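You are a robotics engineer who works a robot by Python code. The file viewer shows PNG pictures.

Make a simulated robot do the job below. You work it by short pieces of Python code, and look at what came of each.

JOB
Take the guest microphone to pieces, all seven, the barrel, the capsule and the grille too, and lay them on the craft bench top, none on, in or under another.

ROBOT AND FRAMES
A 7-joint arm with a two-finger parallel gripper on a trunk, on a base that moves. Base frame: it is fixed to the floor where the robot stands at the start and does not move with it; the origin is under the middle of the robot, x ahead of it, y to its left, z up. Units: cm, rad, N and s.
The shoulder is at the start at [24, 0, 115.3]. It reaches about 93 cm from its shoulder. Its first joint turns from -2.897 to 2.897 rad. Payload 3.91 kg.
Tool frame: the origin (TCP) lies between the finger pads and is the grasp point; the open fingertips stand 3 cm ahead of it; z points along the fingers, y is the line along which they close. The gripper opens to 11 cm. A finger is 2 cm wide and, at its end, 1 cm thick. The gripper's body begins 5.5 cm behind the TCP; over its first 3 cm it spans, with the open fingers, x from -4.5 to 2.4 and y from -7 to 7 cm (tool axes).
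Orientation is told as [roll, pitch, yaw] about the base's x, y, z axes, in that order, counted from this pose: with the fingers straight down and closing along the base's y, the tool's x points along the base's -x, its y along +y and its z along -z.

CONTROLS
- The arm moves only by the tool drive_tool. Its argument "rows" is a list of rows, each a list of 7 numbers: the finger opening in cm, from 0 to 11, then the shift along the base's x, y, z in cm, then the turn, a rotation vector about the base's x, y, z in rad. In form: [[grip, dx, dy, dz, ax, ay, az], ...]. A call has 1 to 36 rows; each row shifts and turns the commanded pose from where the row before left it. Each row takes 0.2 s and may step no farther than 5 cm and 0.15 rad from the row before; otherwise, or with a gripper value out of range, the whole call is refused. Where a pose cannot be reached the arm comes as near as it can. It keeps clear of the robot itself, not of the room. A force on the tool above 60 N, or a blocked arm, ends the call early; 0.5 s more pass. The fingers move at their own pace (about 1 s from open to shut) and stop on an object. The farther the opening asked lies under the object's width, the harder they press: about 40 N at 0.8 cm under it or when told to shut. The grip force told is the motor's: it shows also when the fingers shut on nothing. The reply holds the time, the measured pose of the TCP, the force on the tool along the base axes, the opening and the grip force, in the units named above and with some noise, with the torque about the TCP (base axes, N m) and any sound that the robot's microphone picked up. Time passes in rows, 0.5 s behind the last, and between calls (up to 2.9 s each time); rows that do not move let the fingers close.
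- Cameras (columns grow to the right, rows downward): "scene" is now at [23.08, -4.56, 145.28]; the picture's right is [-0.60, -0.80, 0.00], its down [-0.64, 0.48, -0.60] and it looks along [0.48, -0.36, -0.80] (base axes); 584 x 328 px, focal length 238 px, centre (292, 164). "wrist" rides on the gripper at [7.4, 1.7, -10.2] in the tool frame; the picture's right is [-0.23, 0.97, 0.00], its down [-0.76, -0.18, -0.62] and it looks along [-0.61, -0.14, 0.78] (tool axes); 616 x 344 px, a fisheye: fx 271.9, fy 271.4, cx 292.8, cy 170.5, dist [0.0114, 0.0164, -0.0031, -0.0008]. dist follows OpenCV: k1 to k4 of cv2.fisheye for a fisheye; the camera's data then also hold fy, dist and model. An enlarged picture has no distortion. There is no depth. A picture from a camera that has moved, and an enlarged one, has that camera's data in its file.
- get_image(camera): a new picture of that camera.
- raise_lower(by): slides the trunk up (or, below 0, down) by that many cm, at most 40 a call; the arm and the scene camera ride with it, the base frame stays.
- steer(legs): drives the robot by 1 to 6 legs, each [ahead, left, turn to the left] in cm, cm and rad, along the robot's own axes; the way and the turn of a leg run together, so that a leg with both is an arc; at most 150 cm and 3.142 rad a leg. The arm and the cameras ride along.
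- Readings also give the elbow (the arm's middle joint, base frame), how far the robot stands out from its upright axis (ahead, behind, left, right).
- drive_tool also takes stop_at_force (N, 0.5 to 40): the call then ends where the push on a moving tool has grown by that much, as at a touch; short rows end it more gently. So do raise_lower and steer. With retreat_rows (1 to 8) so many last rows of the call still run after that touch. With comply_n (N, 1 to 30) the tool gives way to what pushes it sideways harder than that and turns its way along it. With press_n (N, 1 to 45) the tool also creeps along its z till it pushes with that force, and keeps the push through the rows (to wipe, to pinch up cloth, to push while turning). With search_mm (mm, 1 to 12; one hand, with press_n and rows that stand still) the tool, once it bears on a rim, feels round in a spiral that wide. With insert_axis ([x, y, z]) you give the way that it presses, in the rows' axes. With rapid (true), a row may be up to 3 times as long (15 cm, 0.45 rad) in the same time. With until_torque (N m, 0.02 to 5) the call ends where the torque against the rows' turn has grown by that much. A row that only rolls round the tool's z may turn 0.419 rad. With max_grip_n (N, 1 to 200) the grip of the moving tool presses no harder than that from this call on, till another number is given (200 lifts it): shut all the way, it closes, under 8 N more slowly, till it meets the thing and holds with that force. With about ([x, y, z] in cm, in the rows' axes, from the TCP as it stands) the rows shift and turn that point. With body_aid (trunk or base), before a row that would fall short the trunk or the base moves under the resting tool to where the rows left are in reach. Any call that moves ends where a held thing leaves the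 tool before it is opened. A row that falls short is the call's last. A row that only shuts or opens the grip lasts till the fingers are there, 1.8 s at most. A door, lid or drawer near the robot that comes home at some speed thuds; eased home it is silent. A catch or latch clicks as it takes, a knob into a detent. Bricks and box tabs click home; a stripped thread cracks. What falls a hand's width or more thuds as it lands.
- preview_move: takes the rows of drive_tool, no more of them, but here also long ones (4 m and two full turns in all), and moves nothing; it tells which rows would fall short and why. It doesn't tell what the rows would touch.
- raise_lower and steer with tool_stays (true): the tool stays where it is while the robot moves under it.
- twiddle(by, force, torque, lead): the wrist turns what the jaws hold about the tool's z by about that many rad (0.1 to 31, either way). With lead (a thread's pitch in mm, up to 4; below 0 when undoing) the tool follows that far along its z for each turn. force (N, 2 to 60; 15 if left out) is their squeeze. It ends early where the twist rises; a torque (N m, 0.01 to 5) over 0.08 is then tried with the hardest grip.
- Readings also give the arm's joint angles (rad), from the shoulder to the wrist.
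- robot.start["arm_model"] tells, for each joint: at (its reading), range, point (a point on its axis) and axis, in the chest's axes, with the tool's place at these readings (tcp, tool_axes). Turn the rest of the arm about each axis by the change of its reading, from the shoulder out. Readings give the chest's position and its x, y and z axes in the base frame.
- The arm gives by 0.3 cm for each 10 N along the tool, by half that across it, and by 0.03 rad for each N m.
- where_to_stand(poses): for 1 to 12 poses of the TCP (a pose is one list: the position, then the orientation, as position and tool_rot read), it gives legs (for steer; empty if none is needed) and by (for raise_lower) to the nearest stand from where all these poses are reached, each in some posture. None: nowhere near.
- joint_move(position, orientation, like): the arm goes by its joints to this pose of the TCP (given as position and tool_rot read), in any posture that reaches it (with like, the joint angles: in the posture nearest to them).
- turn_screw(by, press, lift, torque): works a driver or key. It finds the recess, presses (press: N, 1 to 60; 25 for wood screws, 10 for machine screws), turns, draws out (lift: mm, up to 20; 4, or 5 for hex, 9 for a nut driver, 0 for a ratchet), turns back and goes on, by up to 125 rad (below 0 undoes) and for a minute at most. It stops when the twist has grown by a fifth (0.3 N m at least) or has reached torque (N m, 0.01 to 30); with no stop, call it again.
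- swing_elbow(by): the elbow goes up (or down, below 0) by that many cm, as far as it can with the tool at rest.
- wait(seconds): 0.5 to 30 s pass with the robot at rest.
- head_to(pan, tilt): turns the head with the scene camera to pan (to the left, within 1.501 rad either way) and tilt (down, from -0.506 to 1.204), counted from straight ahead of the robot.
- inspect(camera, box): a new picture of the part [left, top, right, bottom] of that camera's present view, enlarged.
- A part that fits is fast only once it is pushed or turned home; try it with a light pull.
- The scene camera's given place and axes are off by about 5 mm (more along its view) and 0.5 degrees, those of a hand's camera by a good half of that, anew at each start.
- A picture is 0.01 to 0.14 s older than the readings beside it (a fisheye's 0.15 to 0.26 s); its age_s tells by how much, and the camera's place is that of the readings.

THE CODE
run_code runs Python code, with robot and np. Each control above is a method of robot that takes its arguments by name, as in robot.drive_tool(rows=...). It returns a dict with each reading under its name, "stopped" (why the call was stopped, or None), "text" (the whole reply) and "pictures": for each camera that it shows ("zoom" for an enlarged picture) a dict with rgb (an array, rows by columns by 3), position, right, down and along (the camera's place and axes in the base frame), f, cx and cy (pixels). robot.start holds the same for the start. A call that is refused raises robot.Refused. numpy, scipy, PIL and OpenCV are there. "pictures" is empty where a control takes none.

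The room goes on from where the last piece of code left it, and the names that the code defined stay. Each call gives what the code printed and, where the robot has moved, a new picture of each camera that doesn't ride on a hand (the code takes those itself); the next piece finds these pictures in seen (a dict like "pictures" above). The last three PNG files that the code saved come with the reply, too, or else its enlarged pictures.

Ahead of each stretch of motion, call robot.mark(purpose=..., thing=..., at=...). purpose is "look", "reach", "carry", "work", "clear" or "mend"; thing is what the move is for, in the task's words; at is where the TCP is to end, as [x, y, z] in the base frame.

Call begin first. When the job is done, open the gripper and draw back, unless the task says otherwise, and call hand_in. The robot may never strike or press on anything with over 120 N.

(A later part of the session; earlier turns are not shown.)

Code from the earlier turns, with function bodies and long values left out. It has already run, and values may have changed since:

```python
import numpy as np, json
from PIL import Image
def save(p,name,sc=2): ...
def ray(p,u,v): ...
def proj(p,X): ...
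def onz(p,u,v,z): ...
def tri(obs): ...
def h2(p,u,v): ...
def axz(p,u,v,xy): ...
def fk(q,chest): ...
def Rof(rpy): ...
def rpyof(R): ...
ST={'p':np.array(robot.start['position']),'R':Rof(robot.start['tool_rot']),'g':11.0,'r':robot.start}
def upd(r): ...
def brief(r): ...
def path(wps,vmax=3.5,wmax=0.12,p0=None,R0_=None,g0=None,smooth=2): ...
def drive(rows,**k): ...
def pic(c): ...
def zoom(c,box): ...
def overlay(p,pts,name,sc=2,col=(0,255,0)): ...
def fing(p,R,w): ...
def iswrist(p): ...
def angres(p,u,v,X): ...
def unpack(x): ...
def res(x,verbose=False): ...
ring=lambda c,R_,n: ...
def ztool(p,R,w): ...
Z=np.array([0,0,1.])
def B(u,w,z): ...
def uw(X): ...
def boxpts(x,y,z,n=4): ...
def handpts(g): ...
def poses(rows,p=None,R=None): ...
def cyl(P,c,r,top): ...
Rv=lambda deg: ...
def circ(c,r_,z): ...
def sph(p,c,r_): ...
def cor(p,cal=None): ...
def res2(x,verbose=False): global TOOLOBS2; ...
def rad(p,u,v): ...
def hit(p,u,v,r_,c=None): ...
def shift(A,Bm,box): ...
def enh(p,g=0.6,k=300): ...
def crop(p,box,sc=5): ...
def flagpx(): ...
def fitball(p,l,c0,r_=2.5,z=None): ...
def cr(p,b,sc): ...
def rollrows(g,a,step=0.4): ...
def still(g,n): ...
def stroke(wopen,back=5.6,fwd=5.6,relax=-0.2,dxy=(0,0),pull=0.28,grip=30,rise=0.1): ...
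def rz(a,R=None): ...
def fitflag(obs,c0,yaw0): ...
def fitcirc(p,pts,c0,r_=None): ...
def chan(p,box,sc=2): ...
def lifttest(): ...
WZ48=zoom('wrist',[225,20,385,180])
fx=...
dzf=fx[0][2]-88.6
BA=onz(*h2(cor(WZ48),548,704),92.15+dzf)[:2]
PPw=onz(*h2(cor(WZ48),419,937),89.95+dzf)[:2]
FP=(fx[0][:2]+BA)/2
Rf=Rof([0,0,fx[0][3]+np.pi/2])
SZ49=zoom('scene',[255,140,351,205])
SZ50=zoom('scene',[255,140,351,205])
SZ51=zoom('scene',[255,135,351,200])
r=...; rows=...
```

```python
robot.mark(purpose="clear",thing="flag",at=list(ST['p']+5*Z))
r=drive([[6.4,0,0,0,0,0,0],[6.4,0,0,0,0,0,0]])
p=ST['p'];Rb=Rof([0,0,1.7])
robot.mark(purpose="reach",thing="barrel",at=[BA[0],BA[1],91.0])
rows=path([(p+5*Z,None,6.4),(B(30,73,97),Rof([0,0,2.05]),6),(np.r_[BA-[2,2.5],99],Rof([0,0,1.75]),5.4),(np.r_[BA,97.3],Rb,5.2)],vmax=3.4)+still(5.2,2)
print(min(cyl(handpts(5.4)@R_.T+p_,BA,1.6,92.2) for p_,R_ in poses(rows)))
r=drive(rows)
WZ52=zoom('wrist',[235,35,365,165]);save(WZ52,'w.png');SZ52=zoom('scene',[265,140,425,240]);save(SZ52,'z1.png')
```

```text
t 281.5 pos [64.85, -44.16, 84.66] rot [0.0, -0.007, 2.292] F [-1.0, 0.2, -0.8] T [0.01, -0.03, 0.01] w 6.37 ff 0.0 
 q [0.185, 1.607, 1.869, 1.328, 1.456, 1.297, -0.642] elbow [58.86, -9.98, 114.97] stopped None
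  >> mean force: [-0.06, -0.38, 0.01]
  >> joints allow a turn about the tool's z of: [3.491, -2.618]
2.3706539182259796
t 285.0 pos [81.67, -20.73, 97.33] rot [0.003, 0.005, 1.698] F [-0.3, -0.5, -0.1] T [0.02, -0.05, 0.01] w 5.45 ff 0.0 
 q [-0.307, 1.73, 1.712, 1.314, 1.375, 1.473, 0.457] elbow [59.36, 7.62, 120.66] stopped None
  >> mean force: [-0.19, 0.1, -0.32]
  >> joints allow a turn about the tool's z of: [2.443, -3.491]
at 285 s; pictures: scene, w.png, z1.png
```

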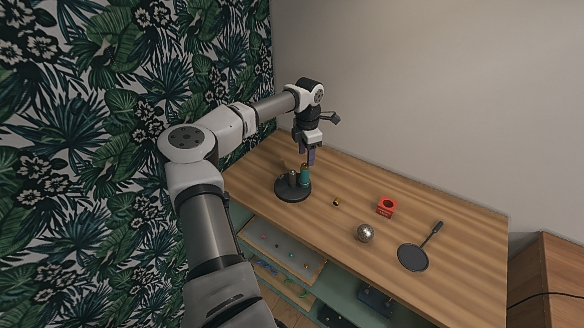

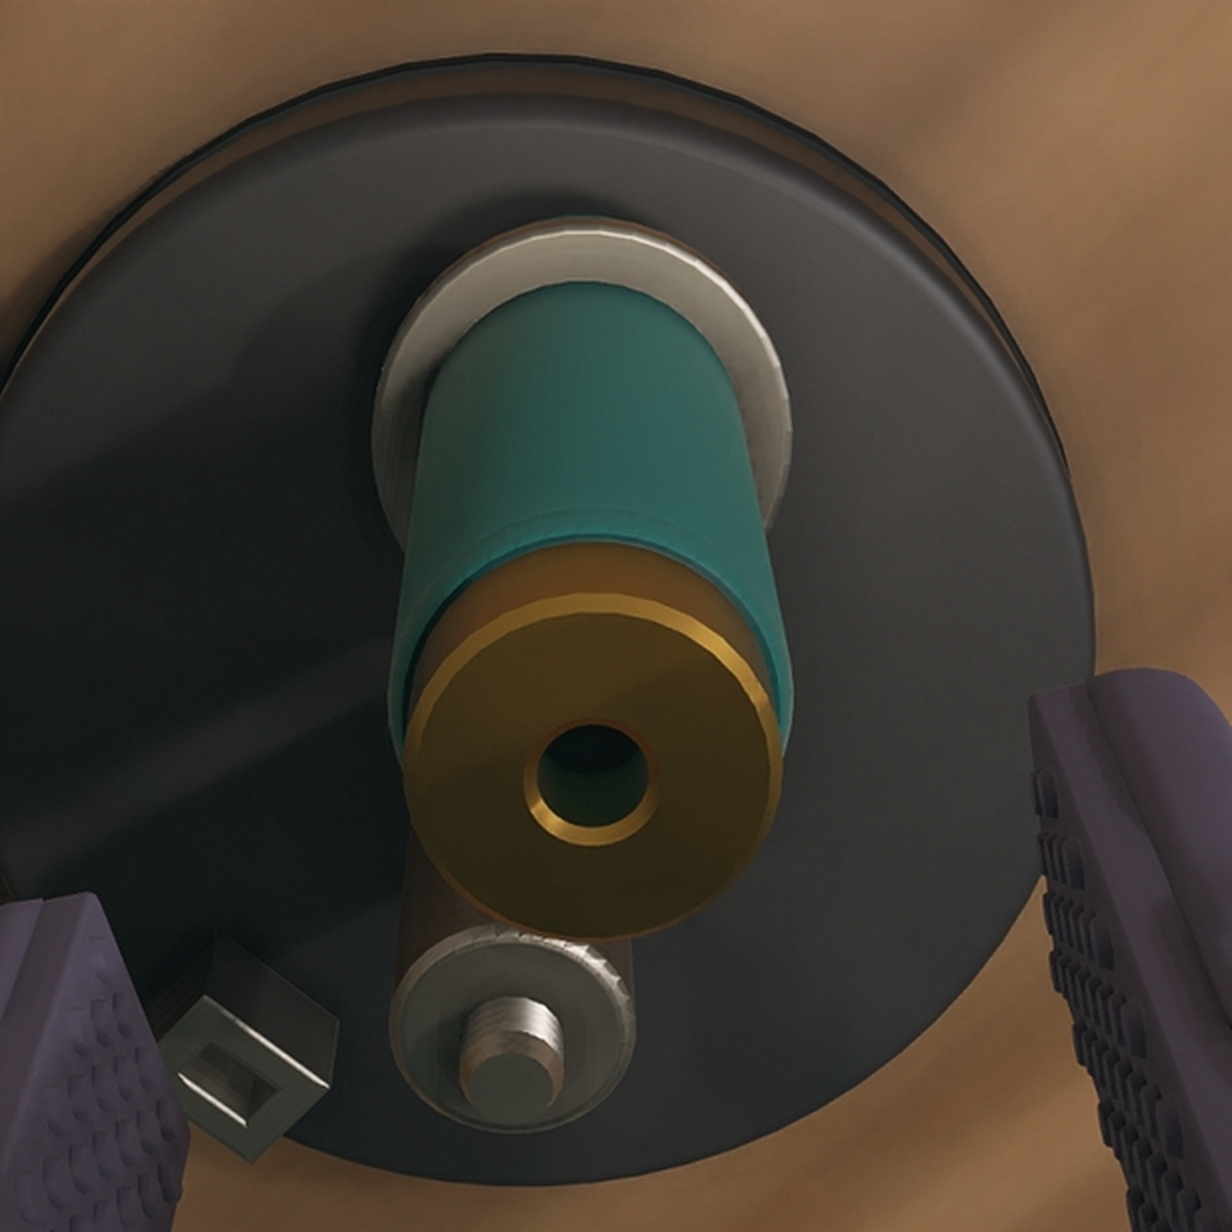

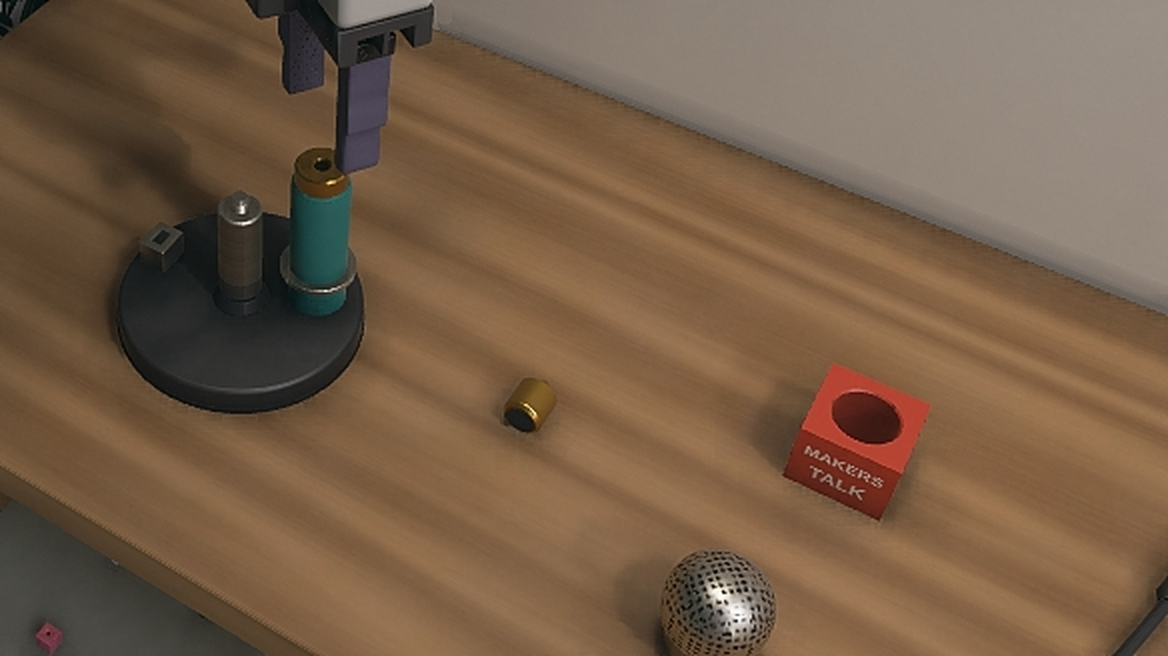

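```python
c=fitcirc(WZ52,[(404,775,92.2),(595,593,92.2),(784,770,92.2),(595,940,92.2),(460,645,92.2),(725,645,92.2)],BA);print(c)
BA=c[0][:2];PPw=onz(*h2(cor(WZ52),511,1088),90.05)[:2];print(PPw)
r=drive(path([(np.r_[BA,91.2],Rb,4.3)],vmax=2.0)+still(0,3),max_grip_n=20)
BP=B(34,60,0);p=ST['p']
robot.mark(purpose="carry",thing="barrel",at=[BP[0],BP[1],89.0])
rows=path([(p+[0,-0.2,2.2],None,0),(p+[-5,-2.2,2.8],None,0),(BP+92.6*Z+[2,0,0],Rof([0,0,1.3]),0),(BP+90.0*Z,Rof([0,0,1.15]),0)],vmax=2.6)
if 2.7<r['gripper_width']<3.4:
    r=drive(rows)
    r=drive([[0,0,0,-0.2,0,0,0]]*9,stop_at_force=4)
save(pic('wrist'),'w.png');SZ53=zoom('scene',[265,140,425,240]);save(SZ53,'z1.png')
```

```text
(array([ 81.473, -20.808,   1.384]), np.float64(0.01975856267092224))
[ 82.553 -16.751]
t 288.0 pos [81.43, -20.59, 91.52] rot [-0.005, -0.003, 1.696] F [-0.3, 0.7, 0.4] T [-0.01, -0.05, 0.03] w 3.13 ff 19.7 
 q [-0.298, 1.655, 1.777, 1.323, 1.443, 1.393, 0.438] elbow [59.41, 7.34, 118.05] stopped None
  >> mean force: [-0.05, 0.41, -0.05]
  >> joints allow a turn about the tool's z of: [2.443, -3.491]
t 290.4 pos [64.92, -22.94, 89.89] rot [-0.001, -0.001, 1.154] F [0.5, -0.3, -0.8] T [-0.03, -0.01, 0.01] w 3.13 ff 19.3 
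 q [-0.419, 1.688, 1.789, 1.911, 1.532, 1.326, 0.513] elbow [57.96, 11.19, 118.79] stopped None
  >> joints allow a turn about the tool's z of: [2.443, -3.665]
t 291.8 pos [64.97, -23.14, 89.45] rot [0.003, -0.002, 1.155] F [-0.9, 0.6, -0.3] T [0.03, 0.0, 0.0] w 3.13 ff 19.3 
 q [-0.414, 1.682, 1.794, 1.904, 1.534, 1.326, 0.515] elbow [58.11, 11.5, 118.76] stopped stopped in row 5: the force on the tool changed by as much as was asked; the commanded pose now lies on the row's line, as far along as the tool got
  >> joints allow a turn about the tool's z of: [2.443, -3.491]
  >> stopped in row 5: the force on the tool changed by as much as was asked; the commanded pose now lies on the row's line, as far along as the tool got
at 292 s; pictures: scene, w.png, z1.png
```

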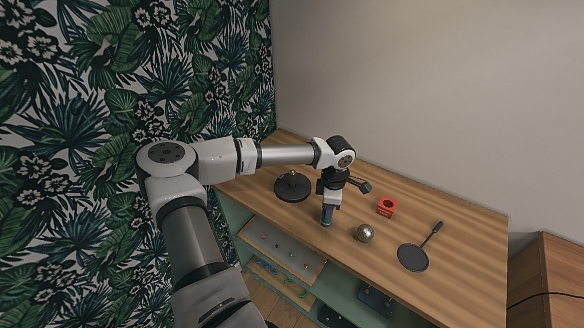

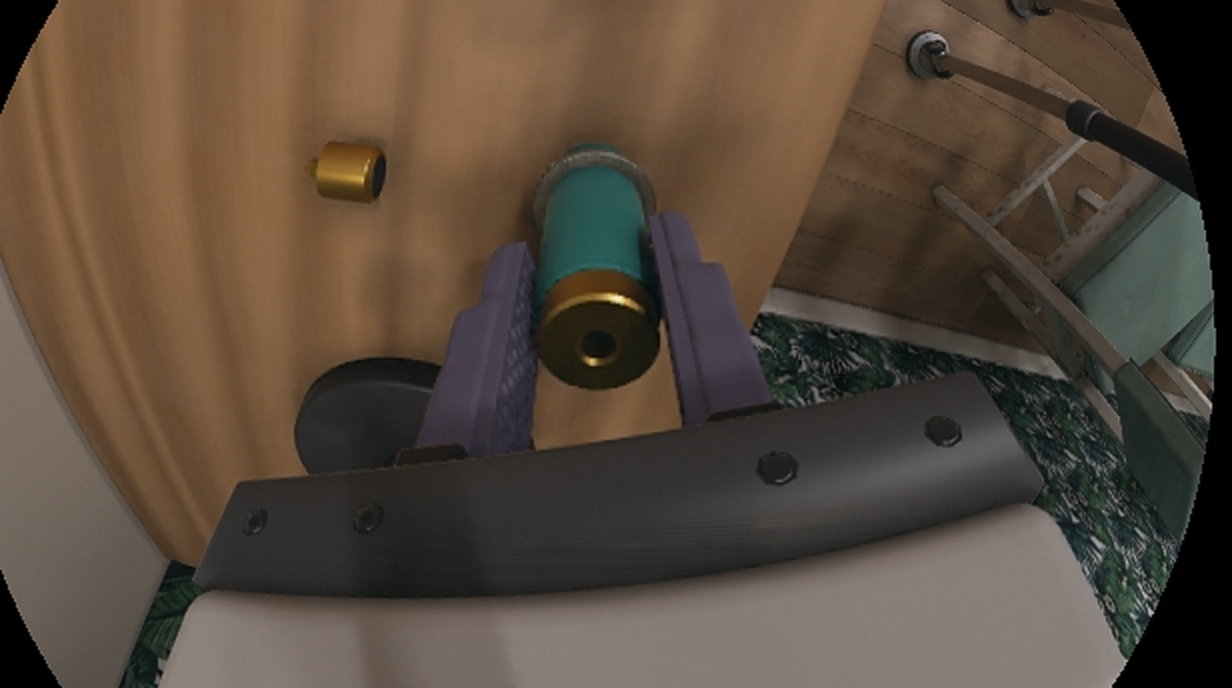

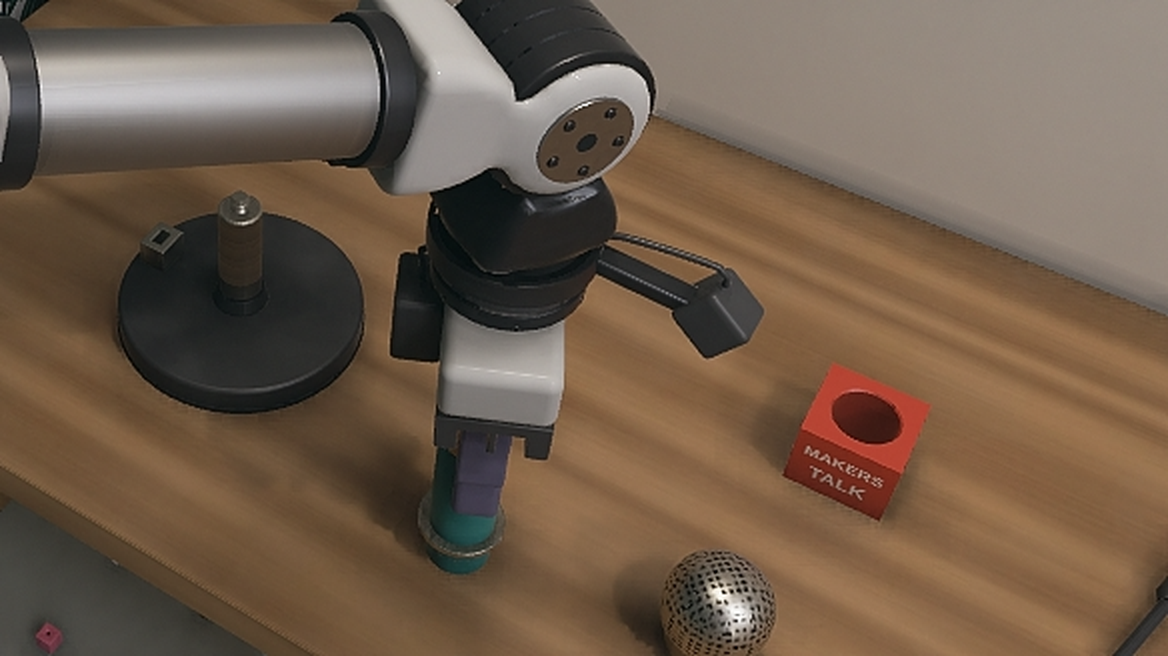

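```python
robot.mark(purpose="clear",thing="barrel",at=list(ST['p']+6*Z))
BARP=ST['p'].copy()
r=drive([[4.6,0,0,0,0,0,0],[4.6,0,0,0,0,0,0]])
p=ST['p'];PP=np.array([82.55,-16.3,0]);Rq=Rof([0,0,-0.5])
robot.mark(purpose="reach",thing="post",at=[PP[0],PP[1],88.5])
rows=path([(p+5.5*Z,Rof([0,0,1.05]),4.6),(p+[3,1.2,7],Rof([0,0,0.7]),4.6),(PP+[-2,-0.8,96.3],Rof([0,0,-0.2]),4.4),(PP+94.5*Z,Rq,4.4)],vmax=2.6,wmax=0.145)+still(4.4,2)
print(len(rows),min(cyl(handpts(4.6)@R_.T+p_,BARP[:2],1.6,90.1) for p_,R_ in poses(rows)),robot.preview_move(rows=rows)['text'])
r=drive(rows)
WZ54=zoom('wrist',[235,45,365,175]);save(WZ54,'w.png');SZ54=zoom('scene',[255,135,395,235]);save(SZ54,'z1.png')
```

```text
t 292.8 pos [65.25, -23.16, 89.51] rot [0.003, -0.002, 1.155] F [-0.1, -0.4, 1.1] T [-0.04, 0.03, 0.0] w 4.62 ff 0.0 
 q [-0.414, 1.682, 1.794, 1.901, 1.532, 1.326, 0.517] elbow [58.22, 11.13, 118.85] stopped None
  >> mean force: [-0.06, 0.04, -0.07]
  >> joints allow a turn about the tool's z of: [2.443, -3.491]
17 0.3742411130114808 every row is in reach
t 296.3 pos [82.39, -16.33, 94.33] rot [-0.004, -0.003, -0.503] F [0.1, -0.1, -0.1] T [-0.03, -0.01, 0.01] w 4.45 ff 0.1 
 q [-0.4, 1.641, 1.676, 1.349, 1.48, 1.484, 2.702] elbow [58.38, 10.47, 117.47] stopped None
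  >> mean force: [0.02, -0.26, 0.3]
  >> joints allow a turn about the tool's z of: [0.175, -5.76]
at 296 s; pictures: scene, w.png, z1.png
```

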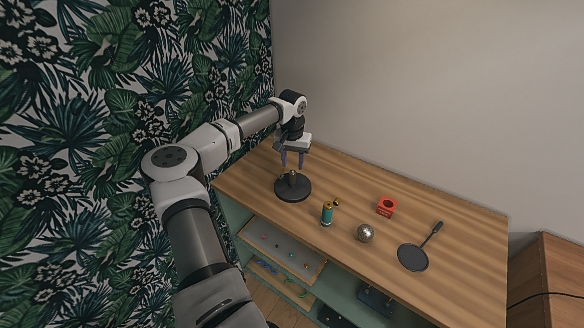

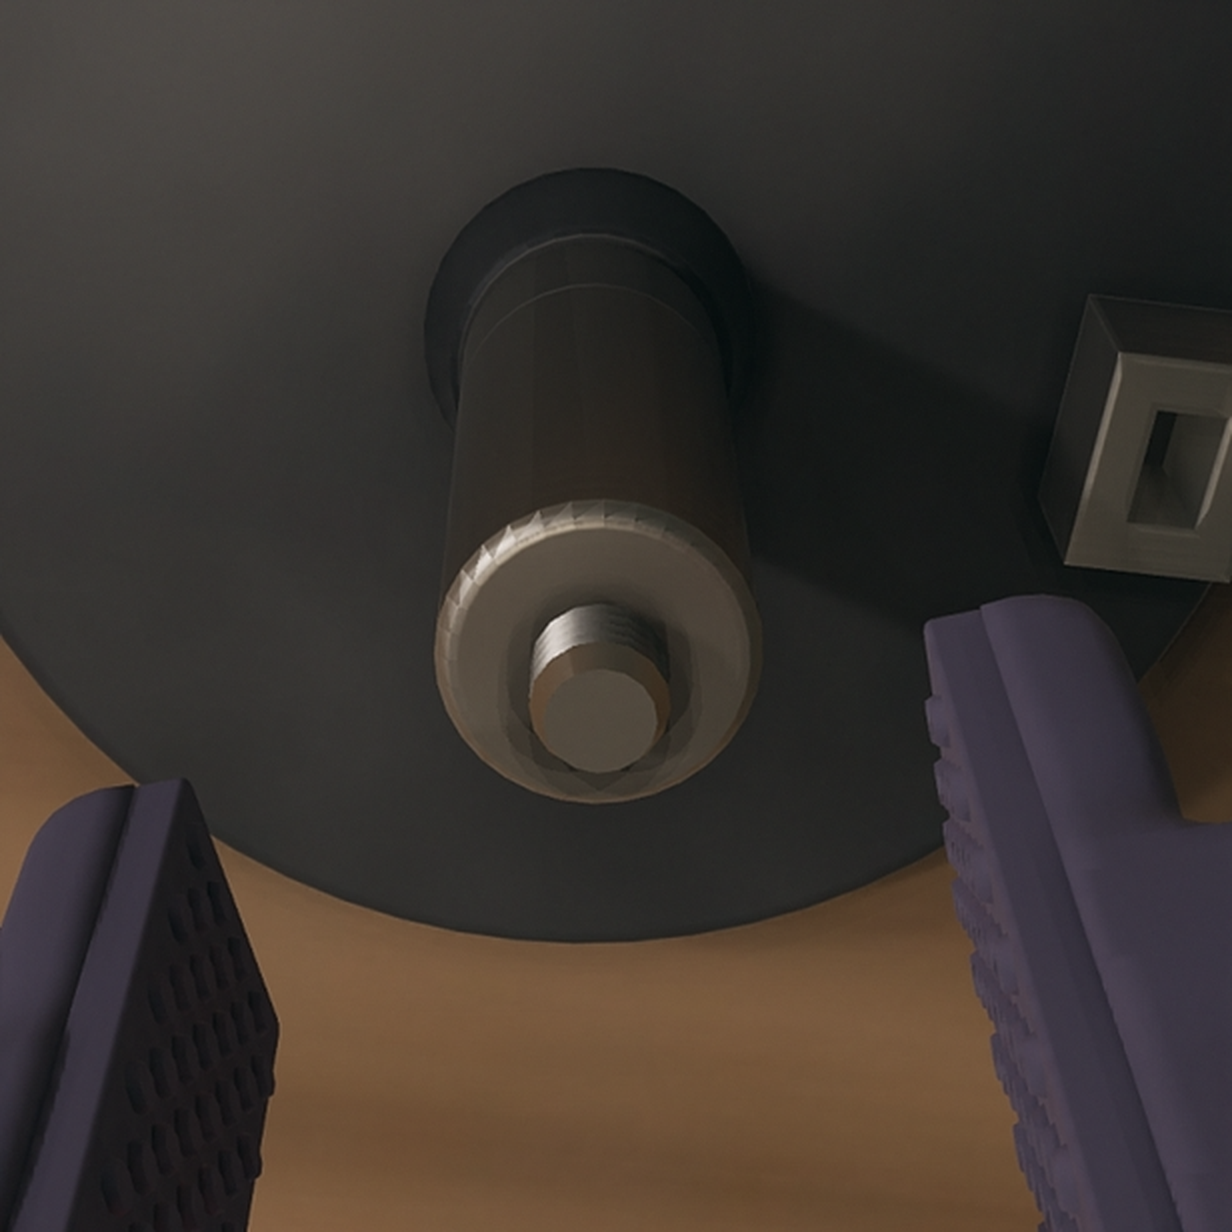

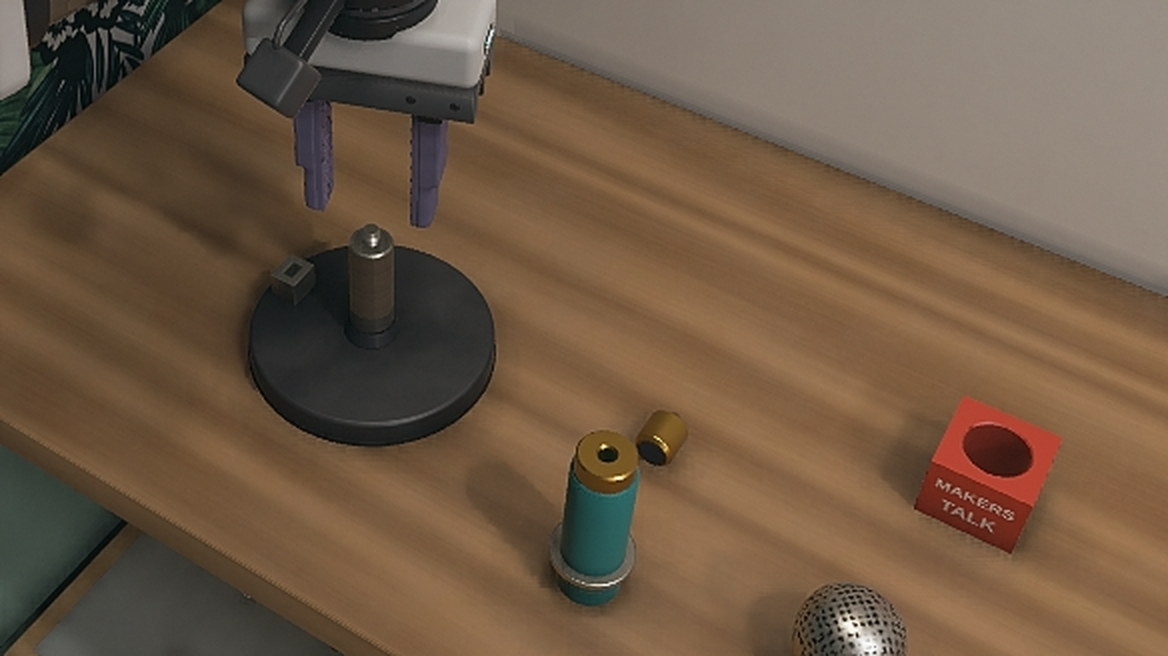

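```python
c=fitcirc(WZ54,[(435,650,88.95),(598,500,88.95),(763,650,88.95),(598,803,88.95),(480,547,88.95),(715,547,88.95)],PP[:2]);print(c,onz(*h2(cor(WZ54),600,721),90.0),fitcirc(WZ54,[(424,330,82.1),(588,168,82.1),(752,320,82.1),(470,215,82.1),(705,215,82.1)],PP[:2]))
PP=np.r_[c[0][:2],0]
r=drive(path([(PP+88.2*Z,Rq,3.4)],vmax=2.0)+still(0,4),max_grip_n=200)
robot.mark(purpose="work",thing="post",at=[PP[0],PP[1],88.2])
SA=zoom('scene',[255,150,335,210])
r=drive([[0,0,0,-0.2,0,0,0]]*2+[[0,0,0,0,0,0,0.07]]*8+[[0,0,0,0.1,0,0,0.12]]*2+still(0,1),until_torque=0.8)
SB=zoom('scene',[255,150,335,210]);Image.fromarray(np.hstack([SA['rgb'],SB['rgb']])).save('z1.png');save(pic('wrist'),'w.png')
```

```text
(array([ 82.465, -16.02 ,   1.172]), np.float64(0.011989142708765277)) [ 82.436 -15.991  90.   ] (array([ 82.462, -16.049,   1.556]), np.float64(0.01626967269380386))
t 299.1 pos [82.33, -16.06, 88.31] rot [0.003, 0.006, -0.503] F [-1.9, -2.1, -0.7] T [-0.03, 0.05, -0.05] w 2.29 ff 40.3 
 q [-0.387, 1.564, 1.74, 1.33, 1.538, 1.412, 2.705] elbow [58.58, 10.26, 114.65] stopped None
  >> mean force: [-1.98, -2.17, -0.04]
  >> joints allow a turn about the tool's z of: [0.175, -5.76]
t 301.9 pos [82.18, -16.41, 88.36] rot [0.0, 0.008, 0.296] F [-2.0, -7.9, 3.3] T [0.13, 0.07, -0.04] w 2.29 ff 40.2 
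 q [-0.386, 1.567, 1.747, 1.328, 1.524, 1.401, 1.909] elbow [58.57, 10.53, 114.85] stopped None
  >> joints allow a turn about the tool's z of: [1.047, -4.887]
at 302 s; pictures: scene, z1.png, w.png
```

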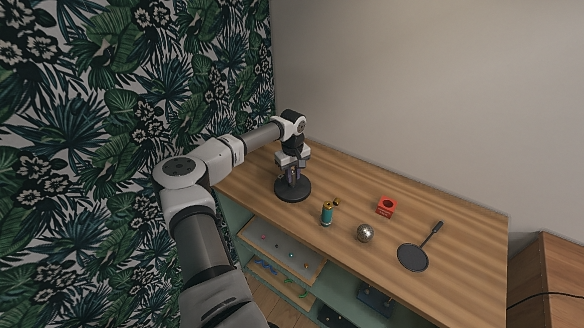

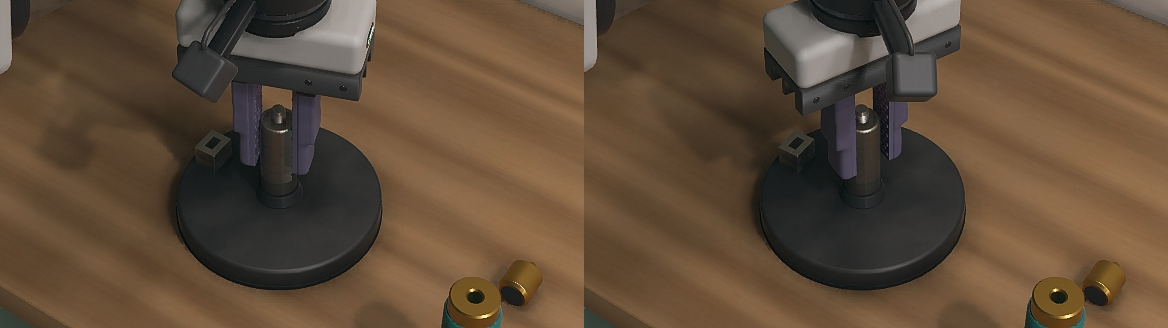

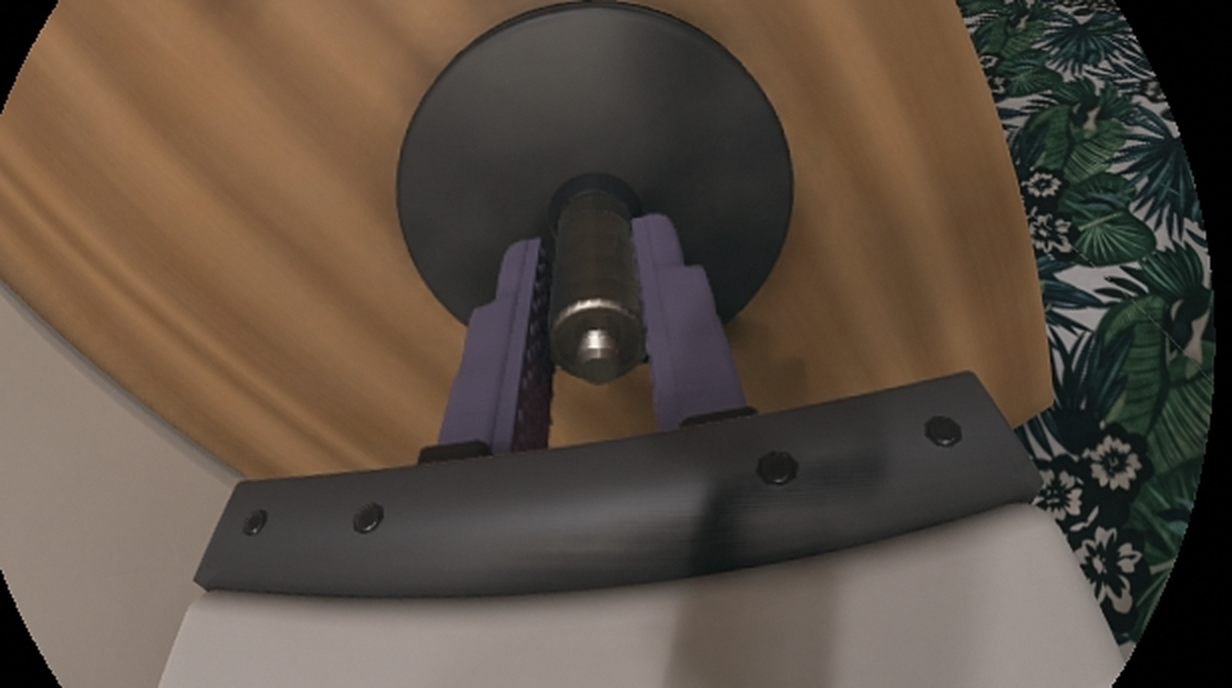

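```python
ab=-0.33*ST['R'][:,0]
rows=[[0,-0.06,-0.25,0.15,0,0,0.1]]+[[0,0,0,0.004,0,0,0.147]]*30+[[0,0,0,0,0,0,0.1]]+still(0,3)
r=drive(rows,about=[float(ab[0]),float(ab[1]),0.0],until_torque=0.4,max_grip_n=25)
print('axis est',ST['p']-0.33*ST['R'][:,0])
SB=zoom('scene',[255,150,335,210]);Image.fromarray(np.hstack([SA['rgb'],SB['rgb']])).save('z1.png');W55=pic('wrist');save(W55,'w.png')
```

```text
t 309.0 pos [82.56, -15.89, 88.41] rot [0.0, 0.007, -1.374] F [-1.0, -2.7, 4.1] T [0.02, 0.05, 0.01] w 2.35 ff 24.9 
 q [-0.379, 1.585, 1.794, 1.316, 1.501, 1.365, -2.697] elbow [58.49, 10.15, 116.39] stopped None
  >> mean force: [-0.76, -2.56, 4.45]
  >> joints allow a turn about the tool's z of: [5.585, -0.349]
axis est [ 82.625 -16.214  88.408]
at 309 s; pictures: scene, z1.png, w.png
```

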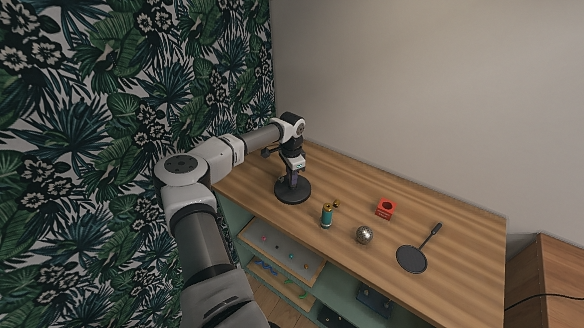

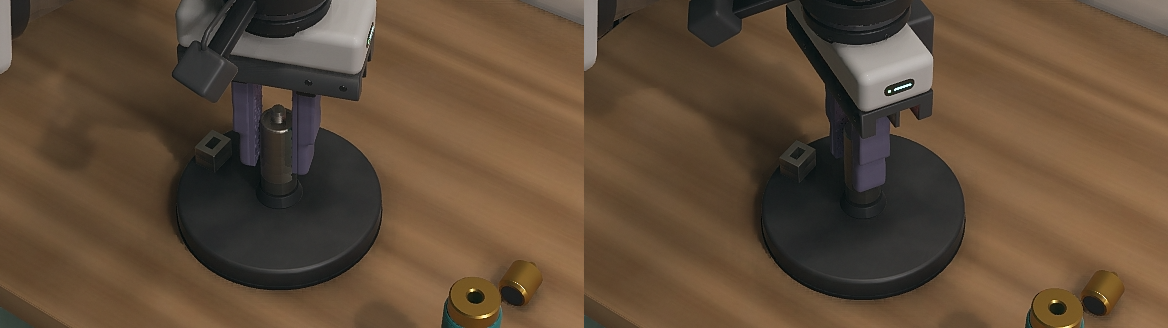

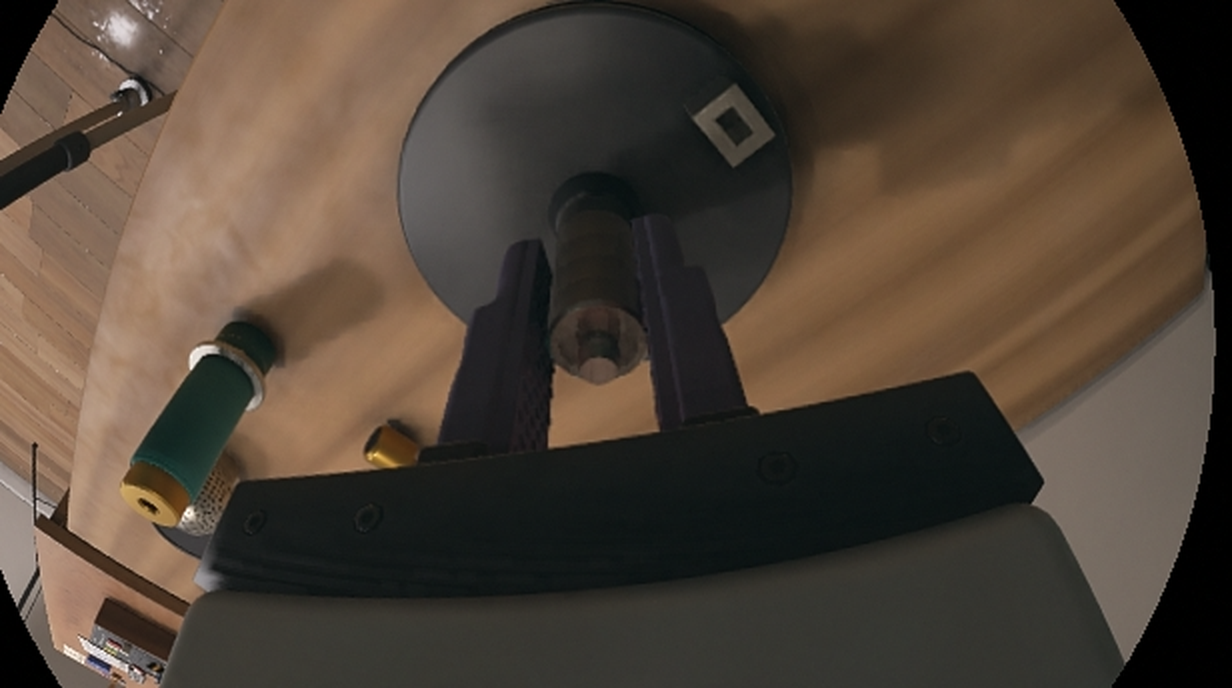

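```python
def pstroke(dxy=(0,0),relax=-0.2,pull=0.28):
    r=drive([[0,0,0,relax,0,0,0],[3.3,0,0,0,0,0,0],[3.3,dxy[0],dxy[1],0,0,0,-0.1]]+rollrows(3.3,-5.5))
    r=drive([[0,0,0,0,0,0,0],[0,0,0,0,0,0,0],[0,0,0,pull,0,0,0.1]]+rollrows(0,5.4)+[[0,0,0,0.13,0,0,0.1]]+still(0,4),max_grip_n=25)
    return r
TOTP=5.4
r=pstroke(dxy=(0.05,-0.38),relax=0.12);TOTP+=5.6
SB=zoom('scene',[255,150,335,210]);save(SB,'z1.png');W56=pic('wrist');save(W56,'w.png')
```

```text
t 313.3 pos [82.73, -16.35, 88.31] rot [0.001, 0.005, -0.693] F [-0.3, -0.3, -0.6] T [0.0, -0.01, -0.03] w 3.31 ff 0.0 
 q [-0.377, 1.553, 1.752, 1.307, 1.541, 1.395, 2.904] elbow [58.76, 10.17, 115.21] stopped None
  >> joints allow a turn about the tool's z of: [0.0, -5.934]
t 318.4 pos [82.75, -16.26, 88.41] rot [-0.002, 0.003, -1.373] F [-1.3, -2.5, -5.2] T [0.01, -0.03, 0.0] w 2.32 ff 22.3 
 q [-0.37, 1.587, 1.806, 1.311, 1.496, 1.349, -2.7] elbow [58.67, 10.04, 116.69] stopped None
  >> mean force: [-0.94, -2.61, -5.53]
  >> joints allow a turn about the tool's z of: [5.585, -0.349]
at 318 s; pictures: scene, z1.png, w.png
```

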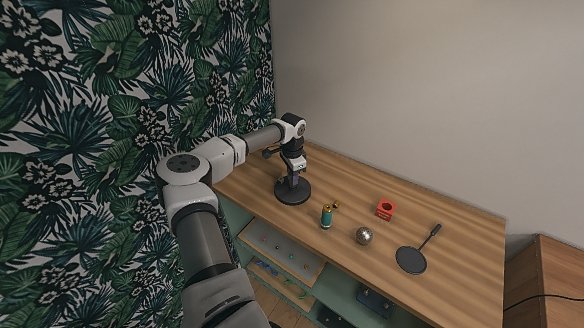

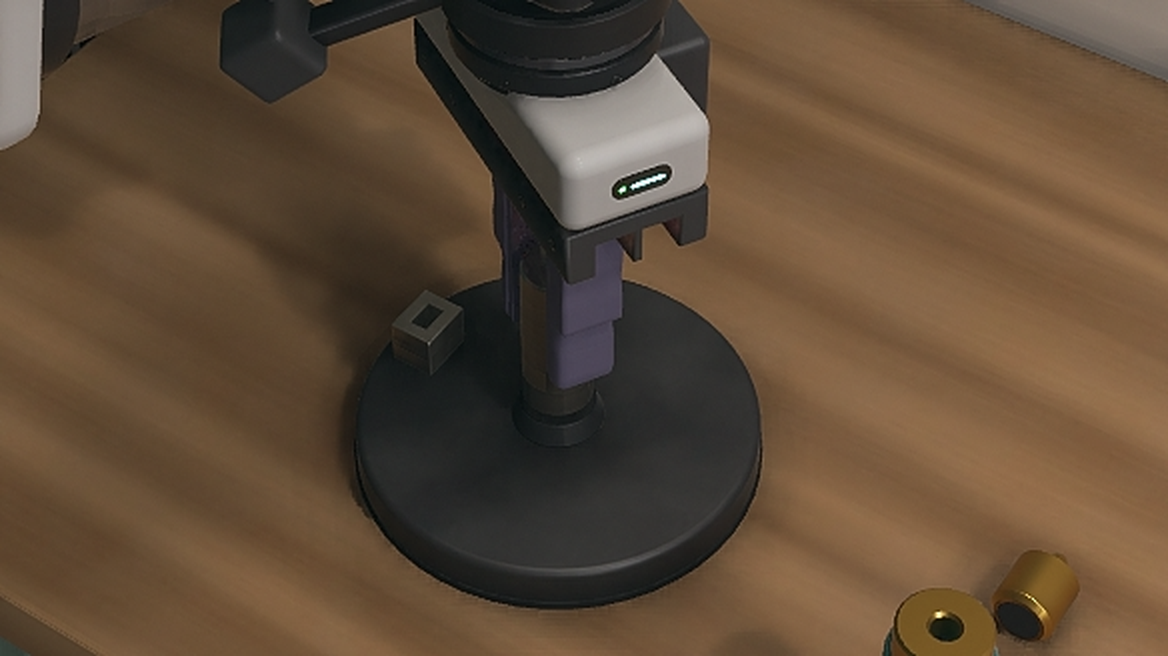

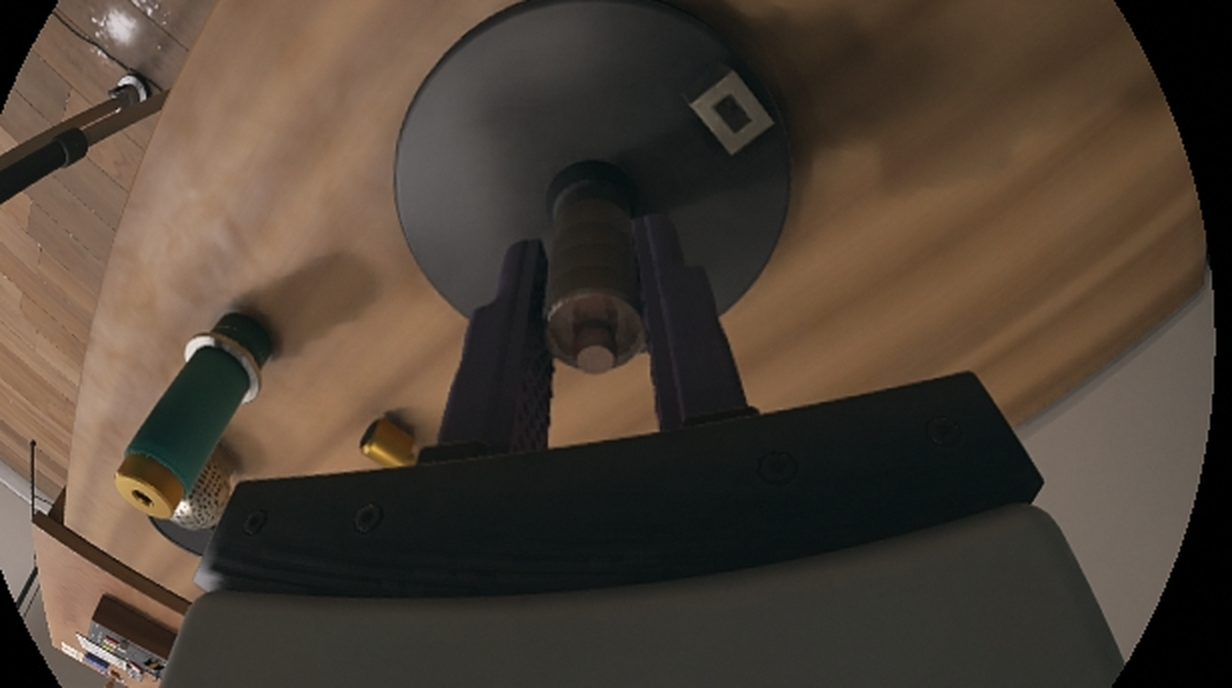

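```python
for i in range(3):
    r=pstroke(dxy=(-0.02,-0.03) if i==0 else (0,0),relax=-0.27,pull=0.28);TOTP+=5.6
    print('total',TOTP)
    if r['stopped'] or r['mean force'][2]>-3.3: break
SB=zoom('scene',[255,150,335,210]);save(SB,'z1.png')
```

```text
t 322.8 pos [82.67, -16.09, 88.76] rot [-0.001, 0.005, -0.686] F [0.0, 1.1, 0.0] T [-0.01, 0.05, -0.01] w 3.31 ff 0.1 
 q [-0.377, 1.552, 1.754, 1.307, 1.539, 1.395, 2.901] elbow [58.44, 9.89, 115.83] stopped None
  >> joints allow a turn about the tool's z of: [0.0, -5.934]
t 327.9 pos [82.62, -16.25, 88.94] rot [0.0, 0.01, -1.371] F [-2.3, 0.6, -10.4] T [-0.01, -0.03, 0.02] w 2.33 ff 22.9 
 q [-0.365, 1.625, 1.833, 1.318, 1.454, 1.339, -2.7] elbow [58.85, 9.9, 117.68] stopped None
  >> mean force: [-2.31, 0.09, -10.05]
  >> joints allow a turn about the tool's z of: [5.585, -0.349]
total 16.6
t 332.4 pos [82.67, -16.14, 88.76] rot [0.0, 0.004, -0.692] F [0.5, 0.3, 0.2] T [0.0, 0.02, 0.01] w 3.34 ff 0.1 
 q [-0.377, 1.562, 1.756, 1.311, 1.531, 1.395, 2.902] elbow [58.51, 10.08, 115.66] stopped None
  >> joints allow a turn about the tool's z of: [0.0, -5.934]
t 337.5 pos [82.64, -16.14, 88.76] rot [-0.001, 0.005, -1.375] F [-1.0, -0.4, -5.4] T [-0.01, -0.03, 0.0] w 2.34 ff 23.1 
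 q [-0.363, 1.616, 1.838, 1.312, 1.457, 1.33, -2.695] elbow [59.1, 9.69, 117.75] stopped None
  >> mean force: [-1.32, -0.69, -4.5]
  >> joints allow a turn about the tool's z of: [5.585, -0.349]
total 22.200000000000003
t 342.2 pos [82.77, -16.2, 88.67] rot [0.003, 0.004, -0.696] F [-0.2, 0.0, 0.3] T [0.02, 0.01, -0.03] w 3.32 ff 0.0 
 q [-0.375, 1.557, 1.761, 1.306, 1.534, 1.388, 2.908] elbow [58.57, 9.98, 115.56] stopped None
  >> joints allow a turn about the tool's z of: [0.0, -5.934]
t 347.4 pos [82.69, -16.24, 89.12] rot [0.006, 0.006, -1.368] F [-0.1, 0.8, -0.7] T [0.02, 0.01, 0.02] w 2.33 ff 23.0 
 q [-0.365, 1.623, 1.836, 1.316, 1.456, 1.332, -2.702] elbow [58.68, 9.52, 117.82] stopped None
  >> mean force: [0.11, -0.01, -0.55]
  >> joints allow a turn about the tool's z of: [5.585, -0.349]
total 27.800000000000004
at 347 s; pictures: scene, z1.png
```

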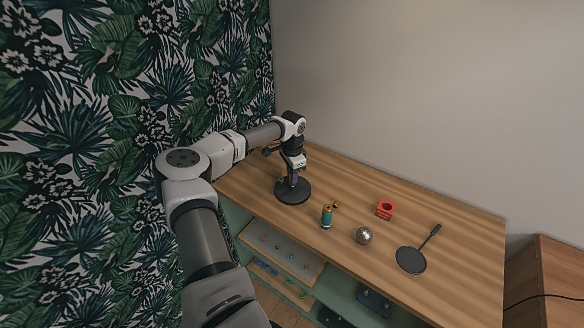

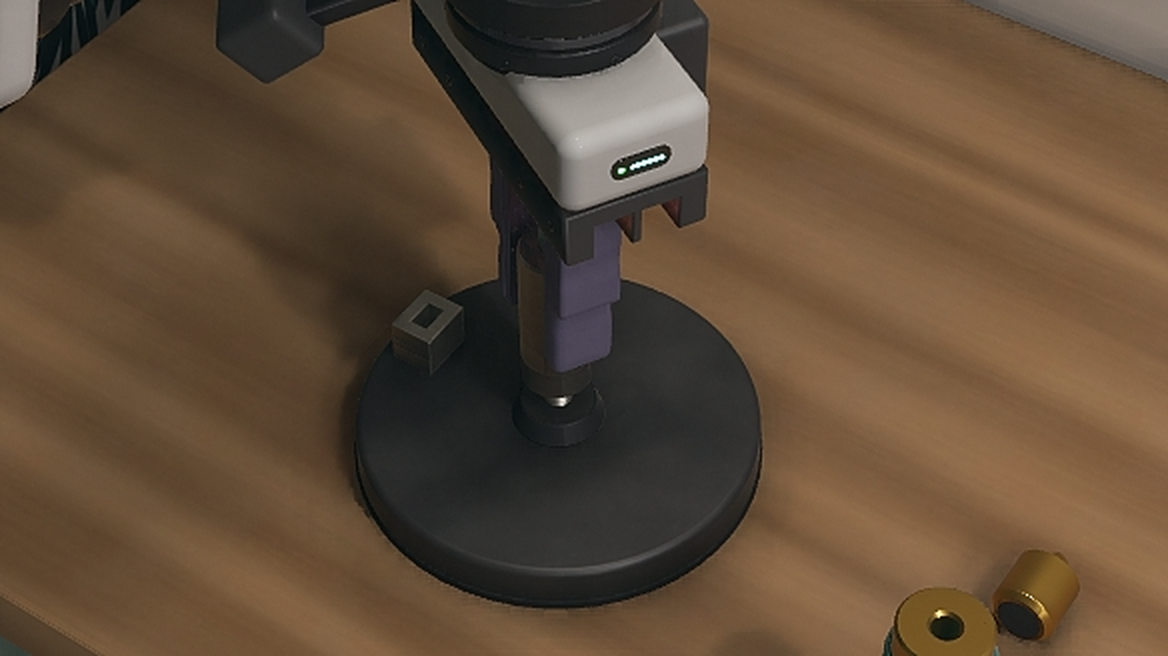

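```python
QP=B(33,80.5,0);p=ST['p'];print(QP)
robot.mark(purpose="carry",thing="post",at=[QP[0],QP[1],85.2])
r=drive([[0,0,0,0.4,0,0,0]]*2+[[0,0,0,0.8,0,0,0]]*2)
SB=zoom('scene',[255,150,335,210]);save(SB,'z1.png')
p=ST['p']
rows=path([(p+[-0.5,-4,0.8],rz(-0.25),0),(B(37,78,91),rz(-0.9),0),(QP+88.5*Z,rz(-1.2),0),(QP+86.3*Z,rz(-1.25),0)],vmax=2.6,wmax=0.145)
print(min(cyl(handpts(2.4)@R_.T+p_,BARP[:2],1.6,90.1) for p_,R_ in poses(rows)),robot.preview_move(rows=rows)['text'])
if r['contact_force'][2]>-2.5:
    r=drive(rows)
    r=drive([[0,0,0,-0.2,0,0,0]]*9,stop_at_force=3)
save(pic('wrist'),'w.png')
```

```text
[ 77.718 -39.104   0.   ]
t 348.6 pos [82.59, -16.17, 91.75] rot [0.006, 0.006, -1.368] F [0.0, 0.0, -1.5] T [0.0, 0.0, 0.02] w 2.33 ff 23.5 
 q [-0.374, 1.658, 1.813, 1.333, 1.433, 1.36, -2.705] elbow [58.52, 9.97, 119.59] stopped None
  >> joints allow a turn about the tool's z of: [5.585, -0.349]
10.32839359461907 every row is in reach
t 352.3 pos [77.78, -39.15, 86.22] rot [0.006, 0.006, -2.622] F [-0.6, 0.1, -1.6] T [-0.05, 0.0, -0.02] w 2.33 ff 23.8 
 q [0.155, 1.525, 1.796, 0.967, 1.485, 1.356, -1.639] elbow [59.01, -8.91, 114.13] stopped None
  >> joints allow a turn about the tool's z of: [4.538, -1.396]
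t 353.9 pos [77.68, -39.07, 85.6] rot [0.006, 0.006, -2.622] F [0.5, -0.5, 0.7] T [0.02, 0.0, 0.02] w 2.33 ff 23.7 
 q [0.157, 1.518, 1.799, 0.962, 1.489, 1.349, -1.635] elbow [58.96, -8.88, 113.67] stopped stopped in row 5: the force on the tool changed by as much as was asked; the commanded pose now lies on the row's line, as far along as the tool got
  >> joints allow a turn about the tool's z of: [4.538, -1.396]
  >> stopped in row 5: the force on the tool changed by as much as was asked; the commanded pose now lies on the row's line, as far along as the tool got
at 354 s; pictures: scene, z1.png, w.png
```

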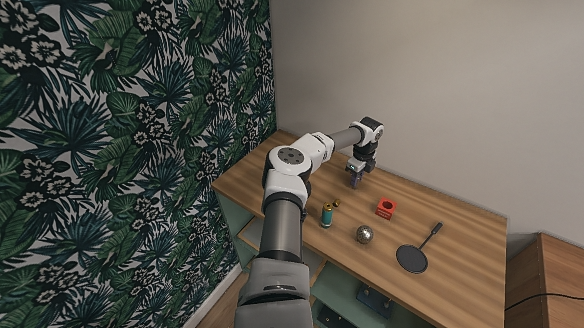

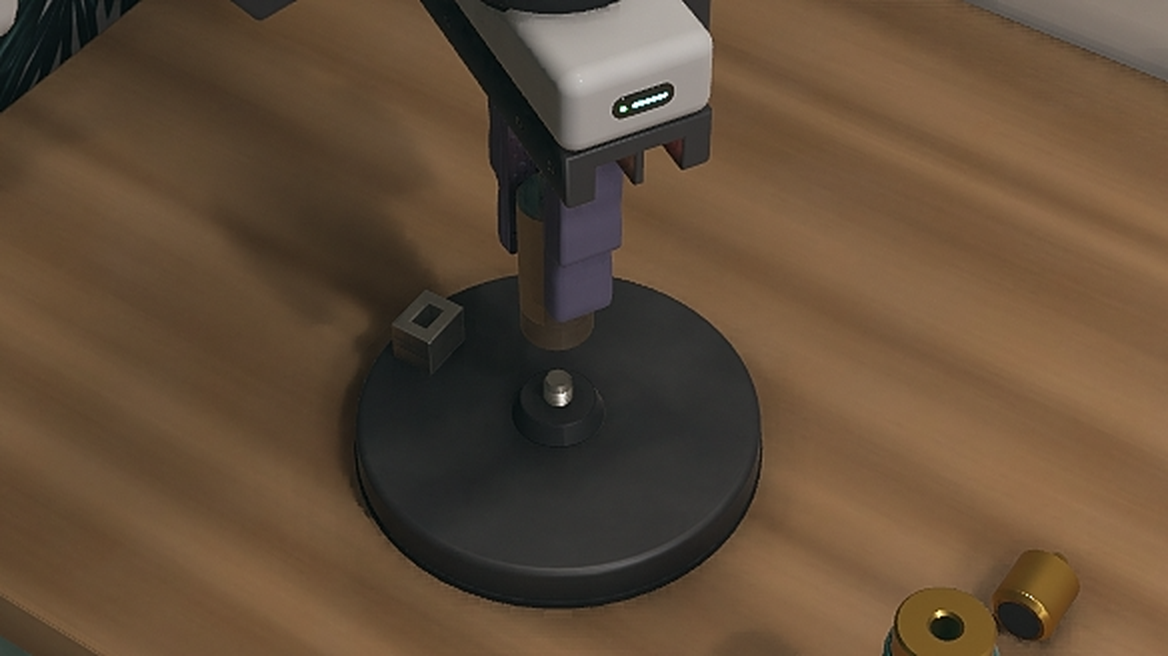

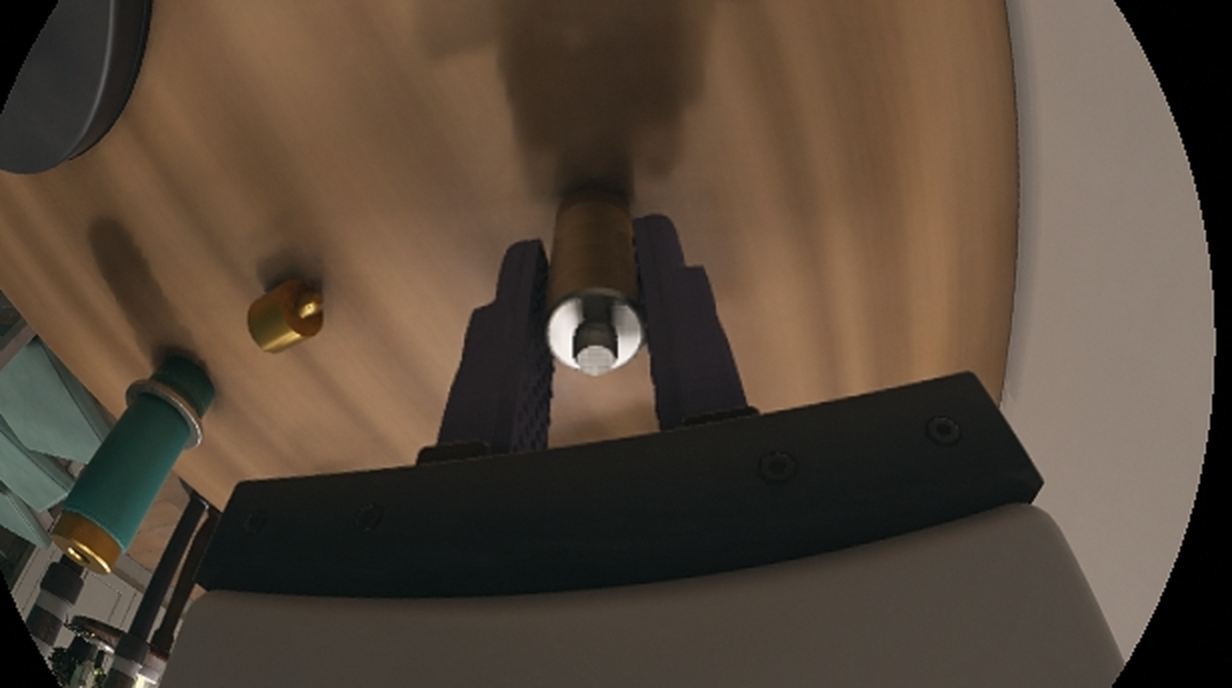

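```python
END=np.array([62,-12,108.])
robot.mark(purpose="clear",thing="post",at=list(END))
r=drive([[4.2,0,0,0,0,0,0],[4.2,0,0,0,0,0,0]])
p=ST['p']
rows=path([(p+8*Z,None,4.4),(p+[-4,6,17],rz(-0.2),7),(END,rz(-0.7),9)],vmax=3.4)+still(9,1)
print(robot.preview_move(rows=rows)['text'])
r=drive(rows)
SE=zoom('scene',[255,130,465,280]);save(SE,'z1.png')
```

```text
t 355.0 pos [77.68, -39.07, 85.6] rot [0.006, 0.006, -2.622] F [0.7, 1.1, 0.2] T [0.0, 0.0, -0.02] w 4.23 ff 0.0 
 q [0.157, 1.518, 1.799, 0.962, 1.489, 1.349, -1.635] elbow [58.96, -8.88, 113.67] stopped None
  >> mean force: [-0.38, 0.14, -0.2]
  >> joints allow a turn about the tool's z of: [4.538, -1.396]
every row is in reach
t 358.6 pos [61.95, -11.89, 107.94] rot [-0.001, 0.005, 2.957] F [0.9, -0.2, -0.4] T [-0.01, -0.04, -0.01] w 8.93 ff 0.2 
 q [-0.798, 1.838, 1.353, 2.107, 1.234, 1.613, -1.161] elbow [50.73, 22.3, 125.75] stopped None
  >> joints allow a turn about the tool's z of: [4.189, -1.92]
at 359 s; pictures: scene, z1.png
```

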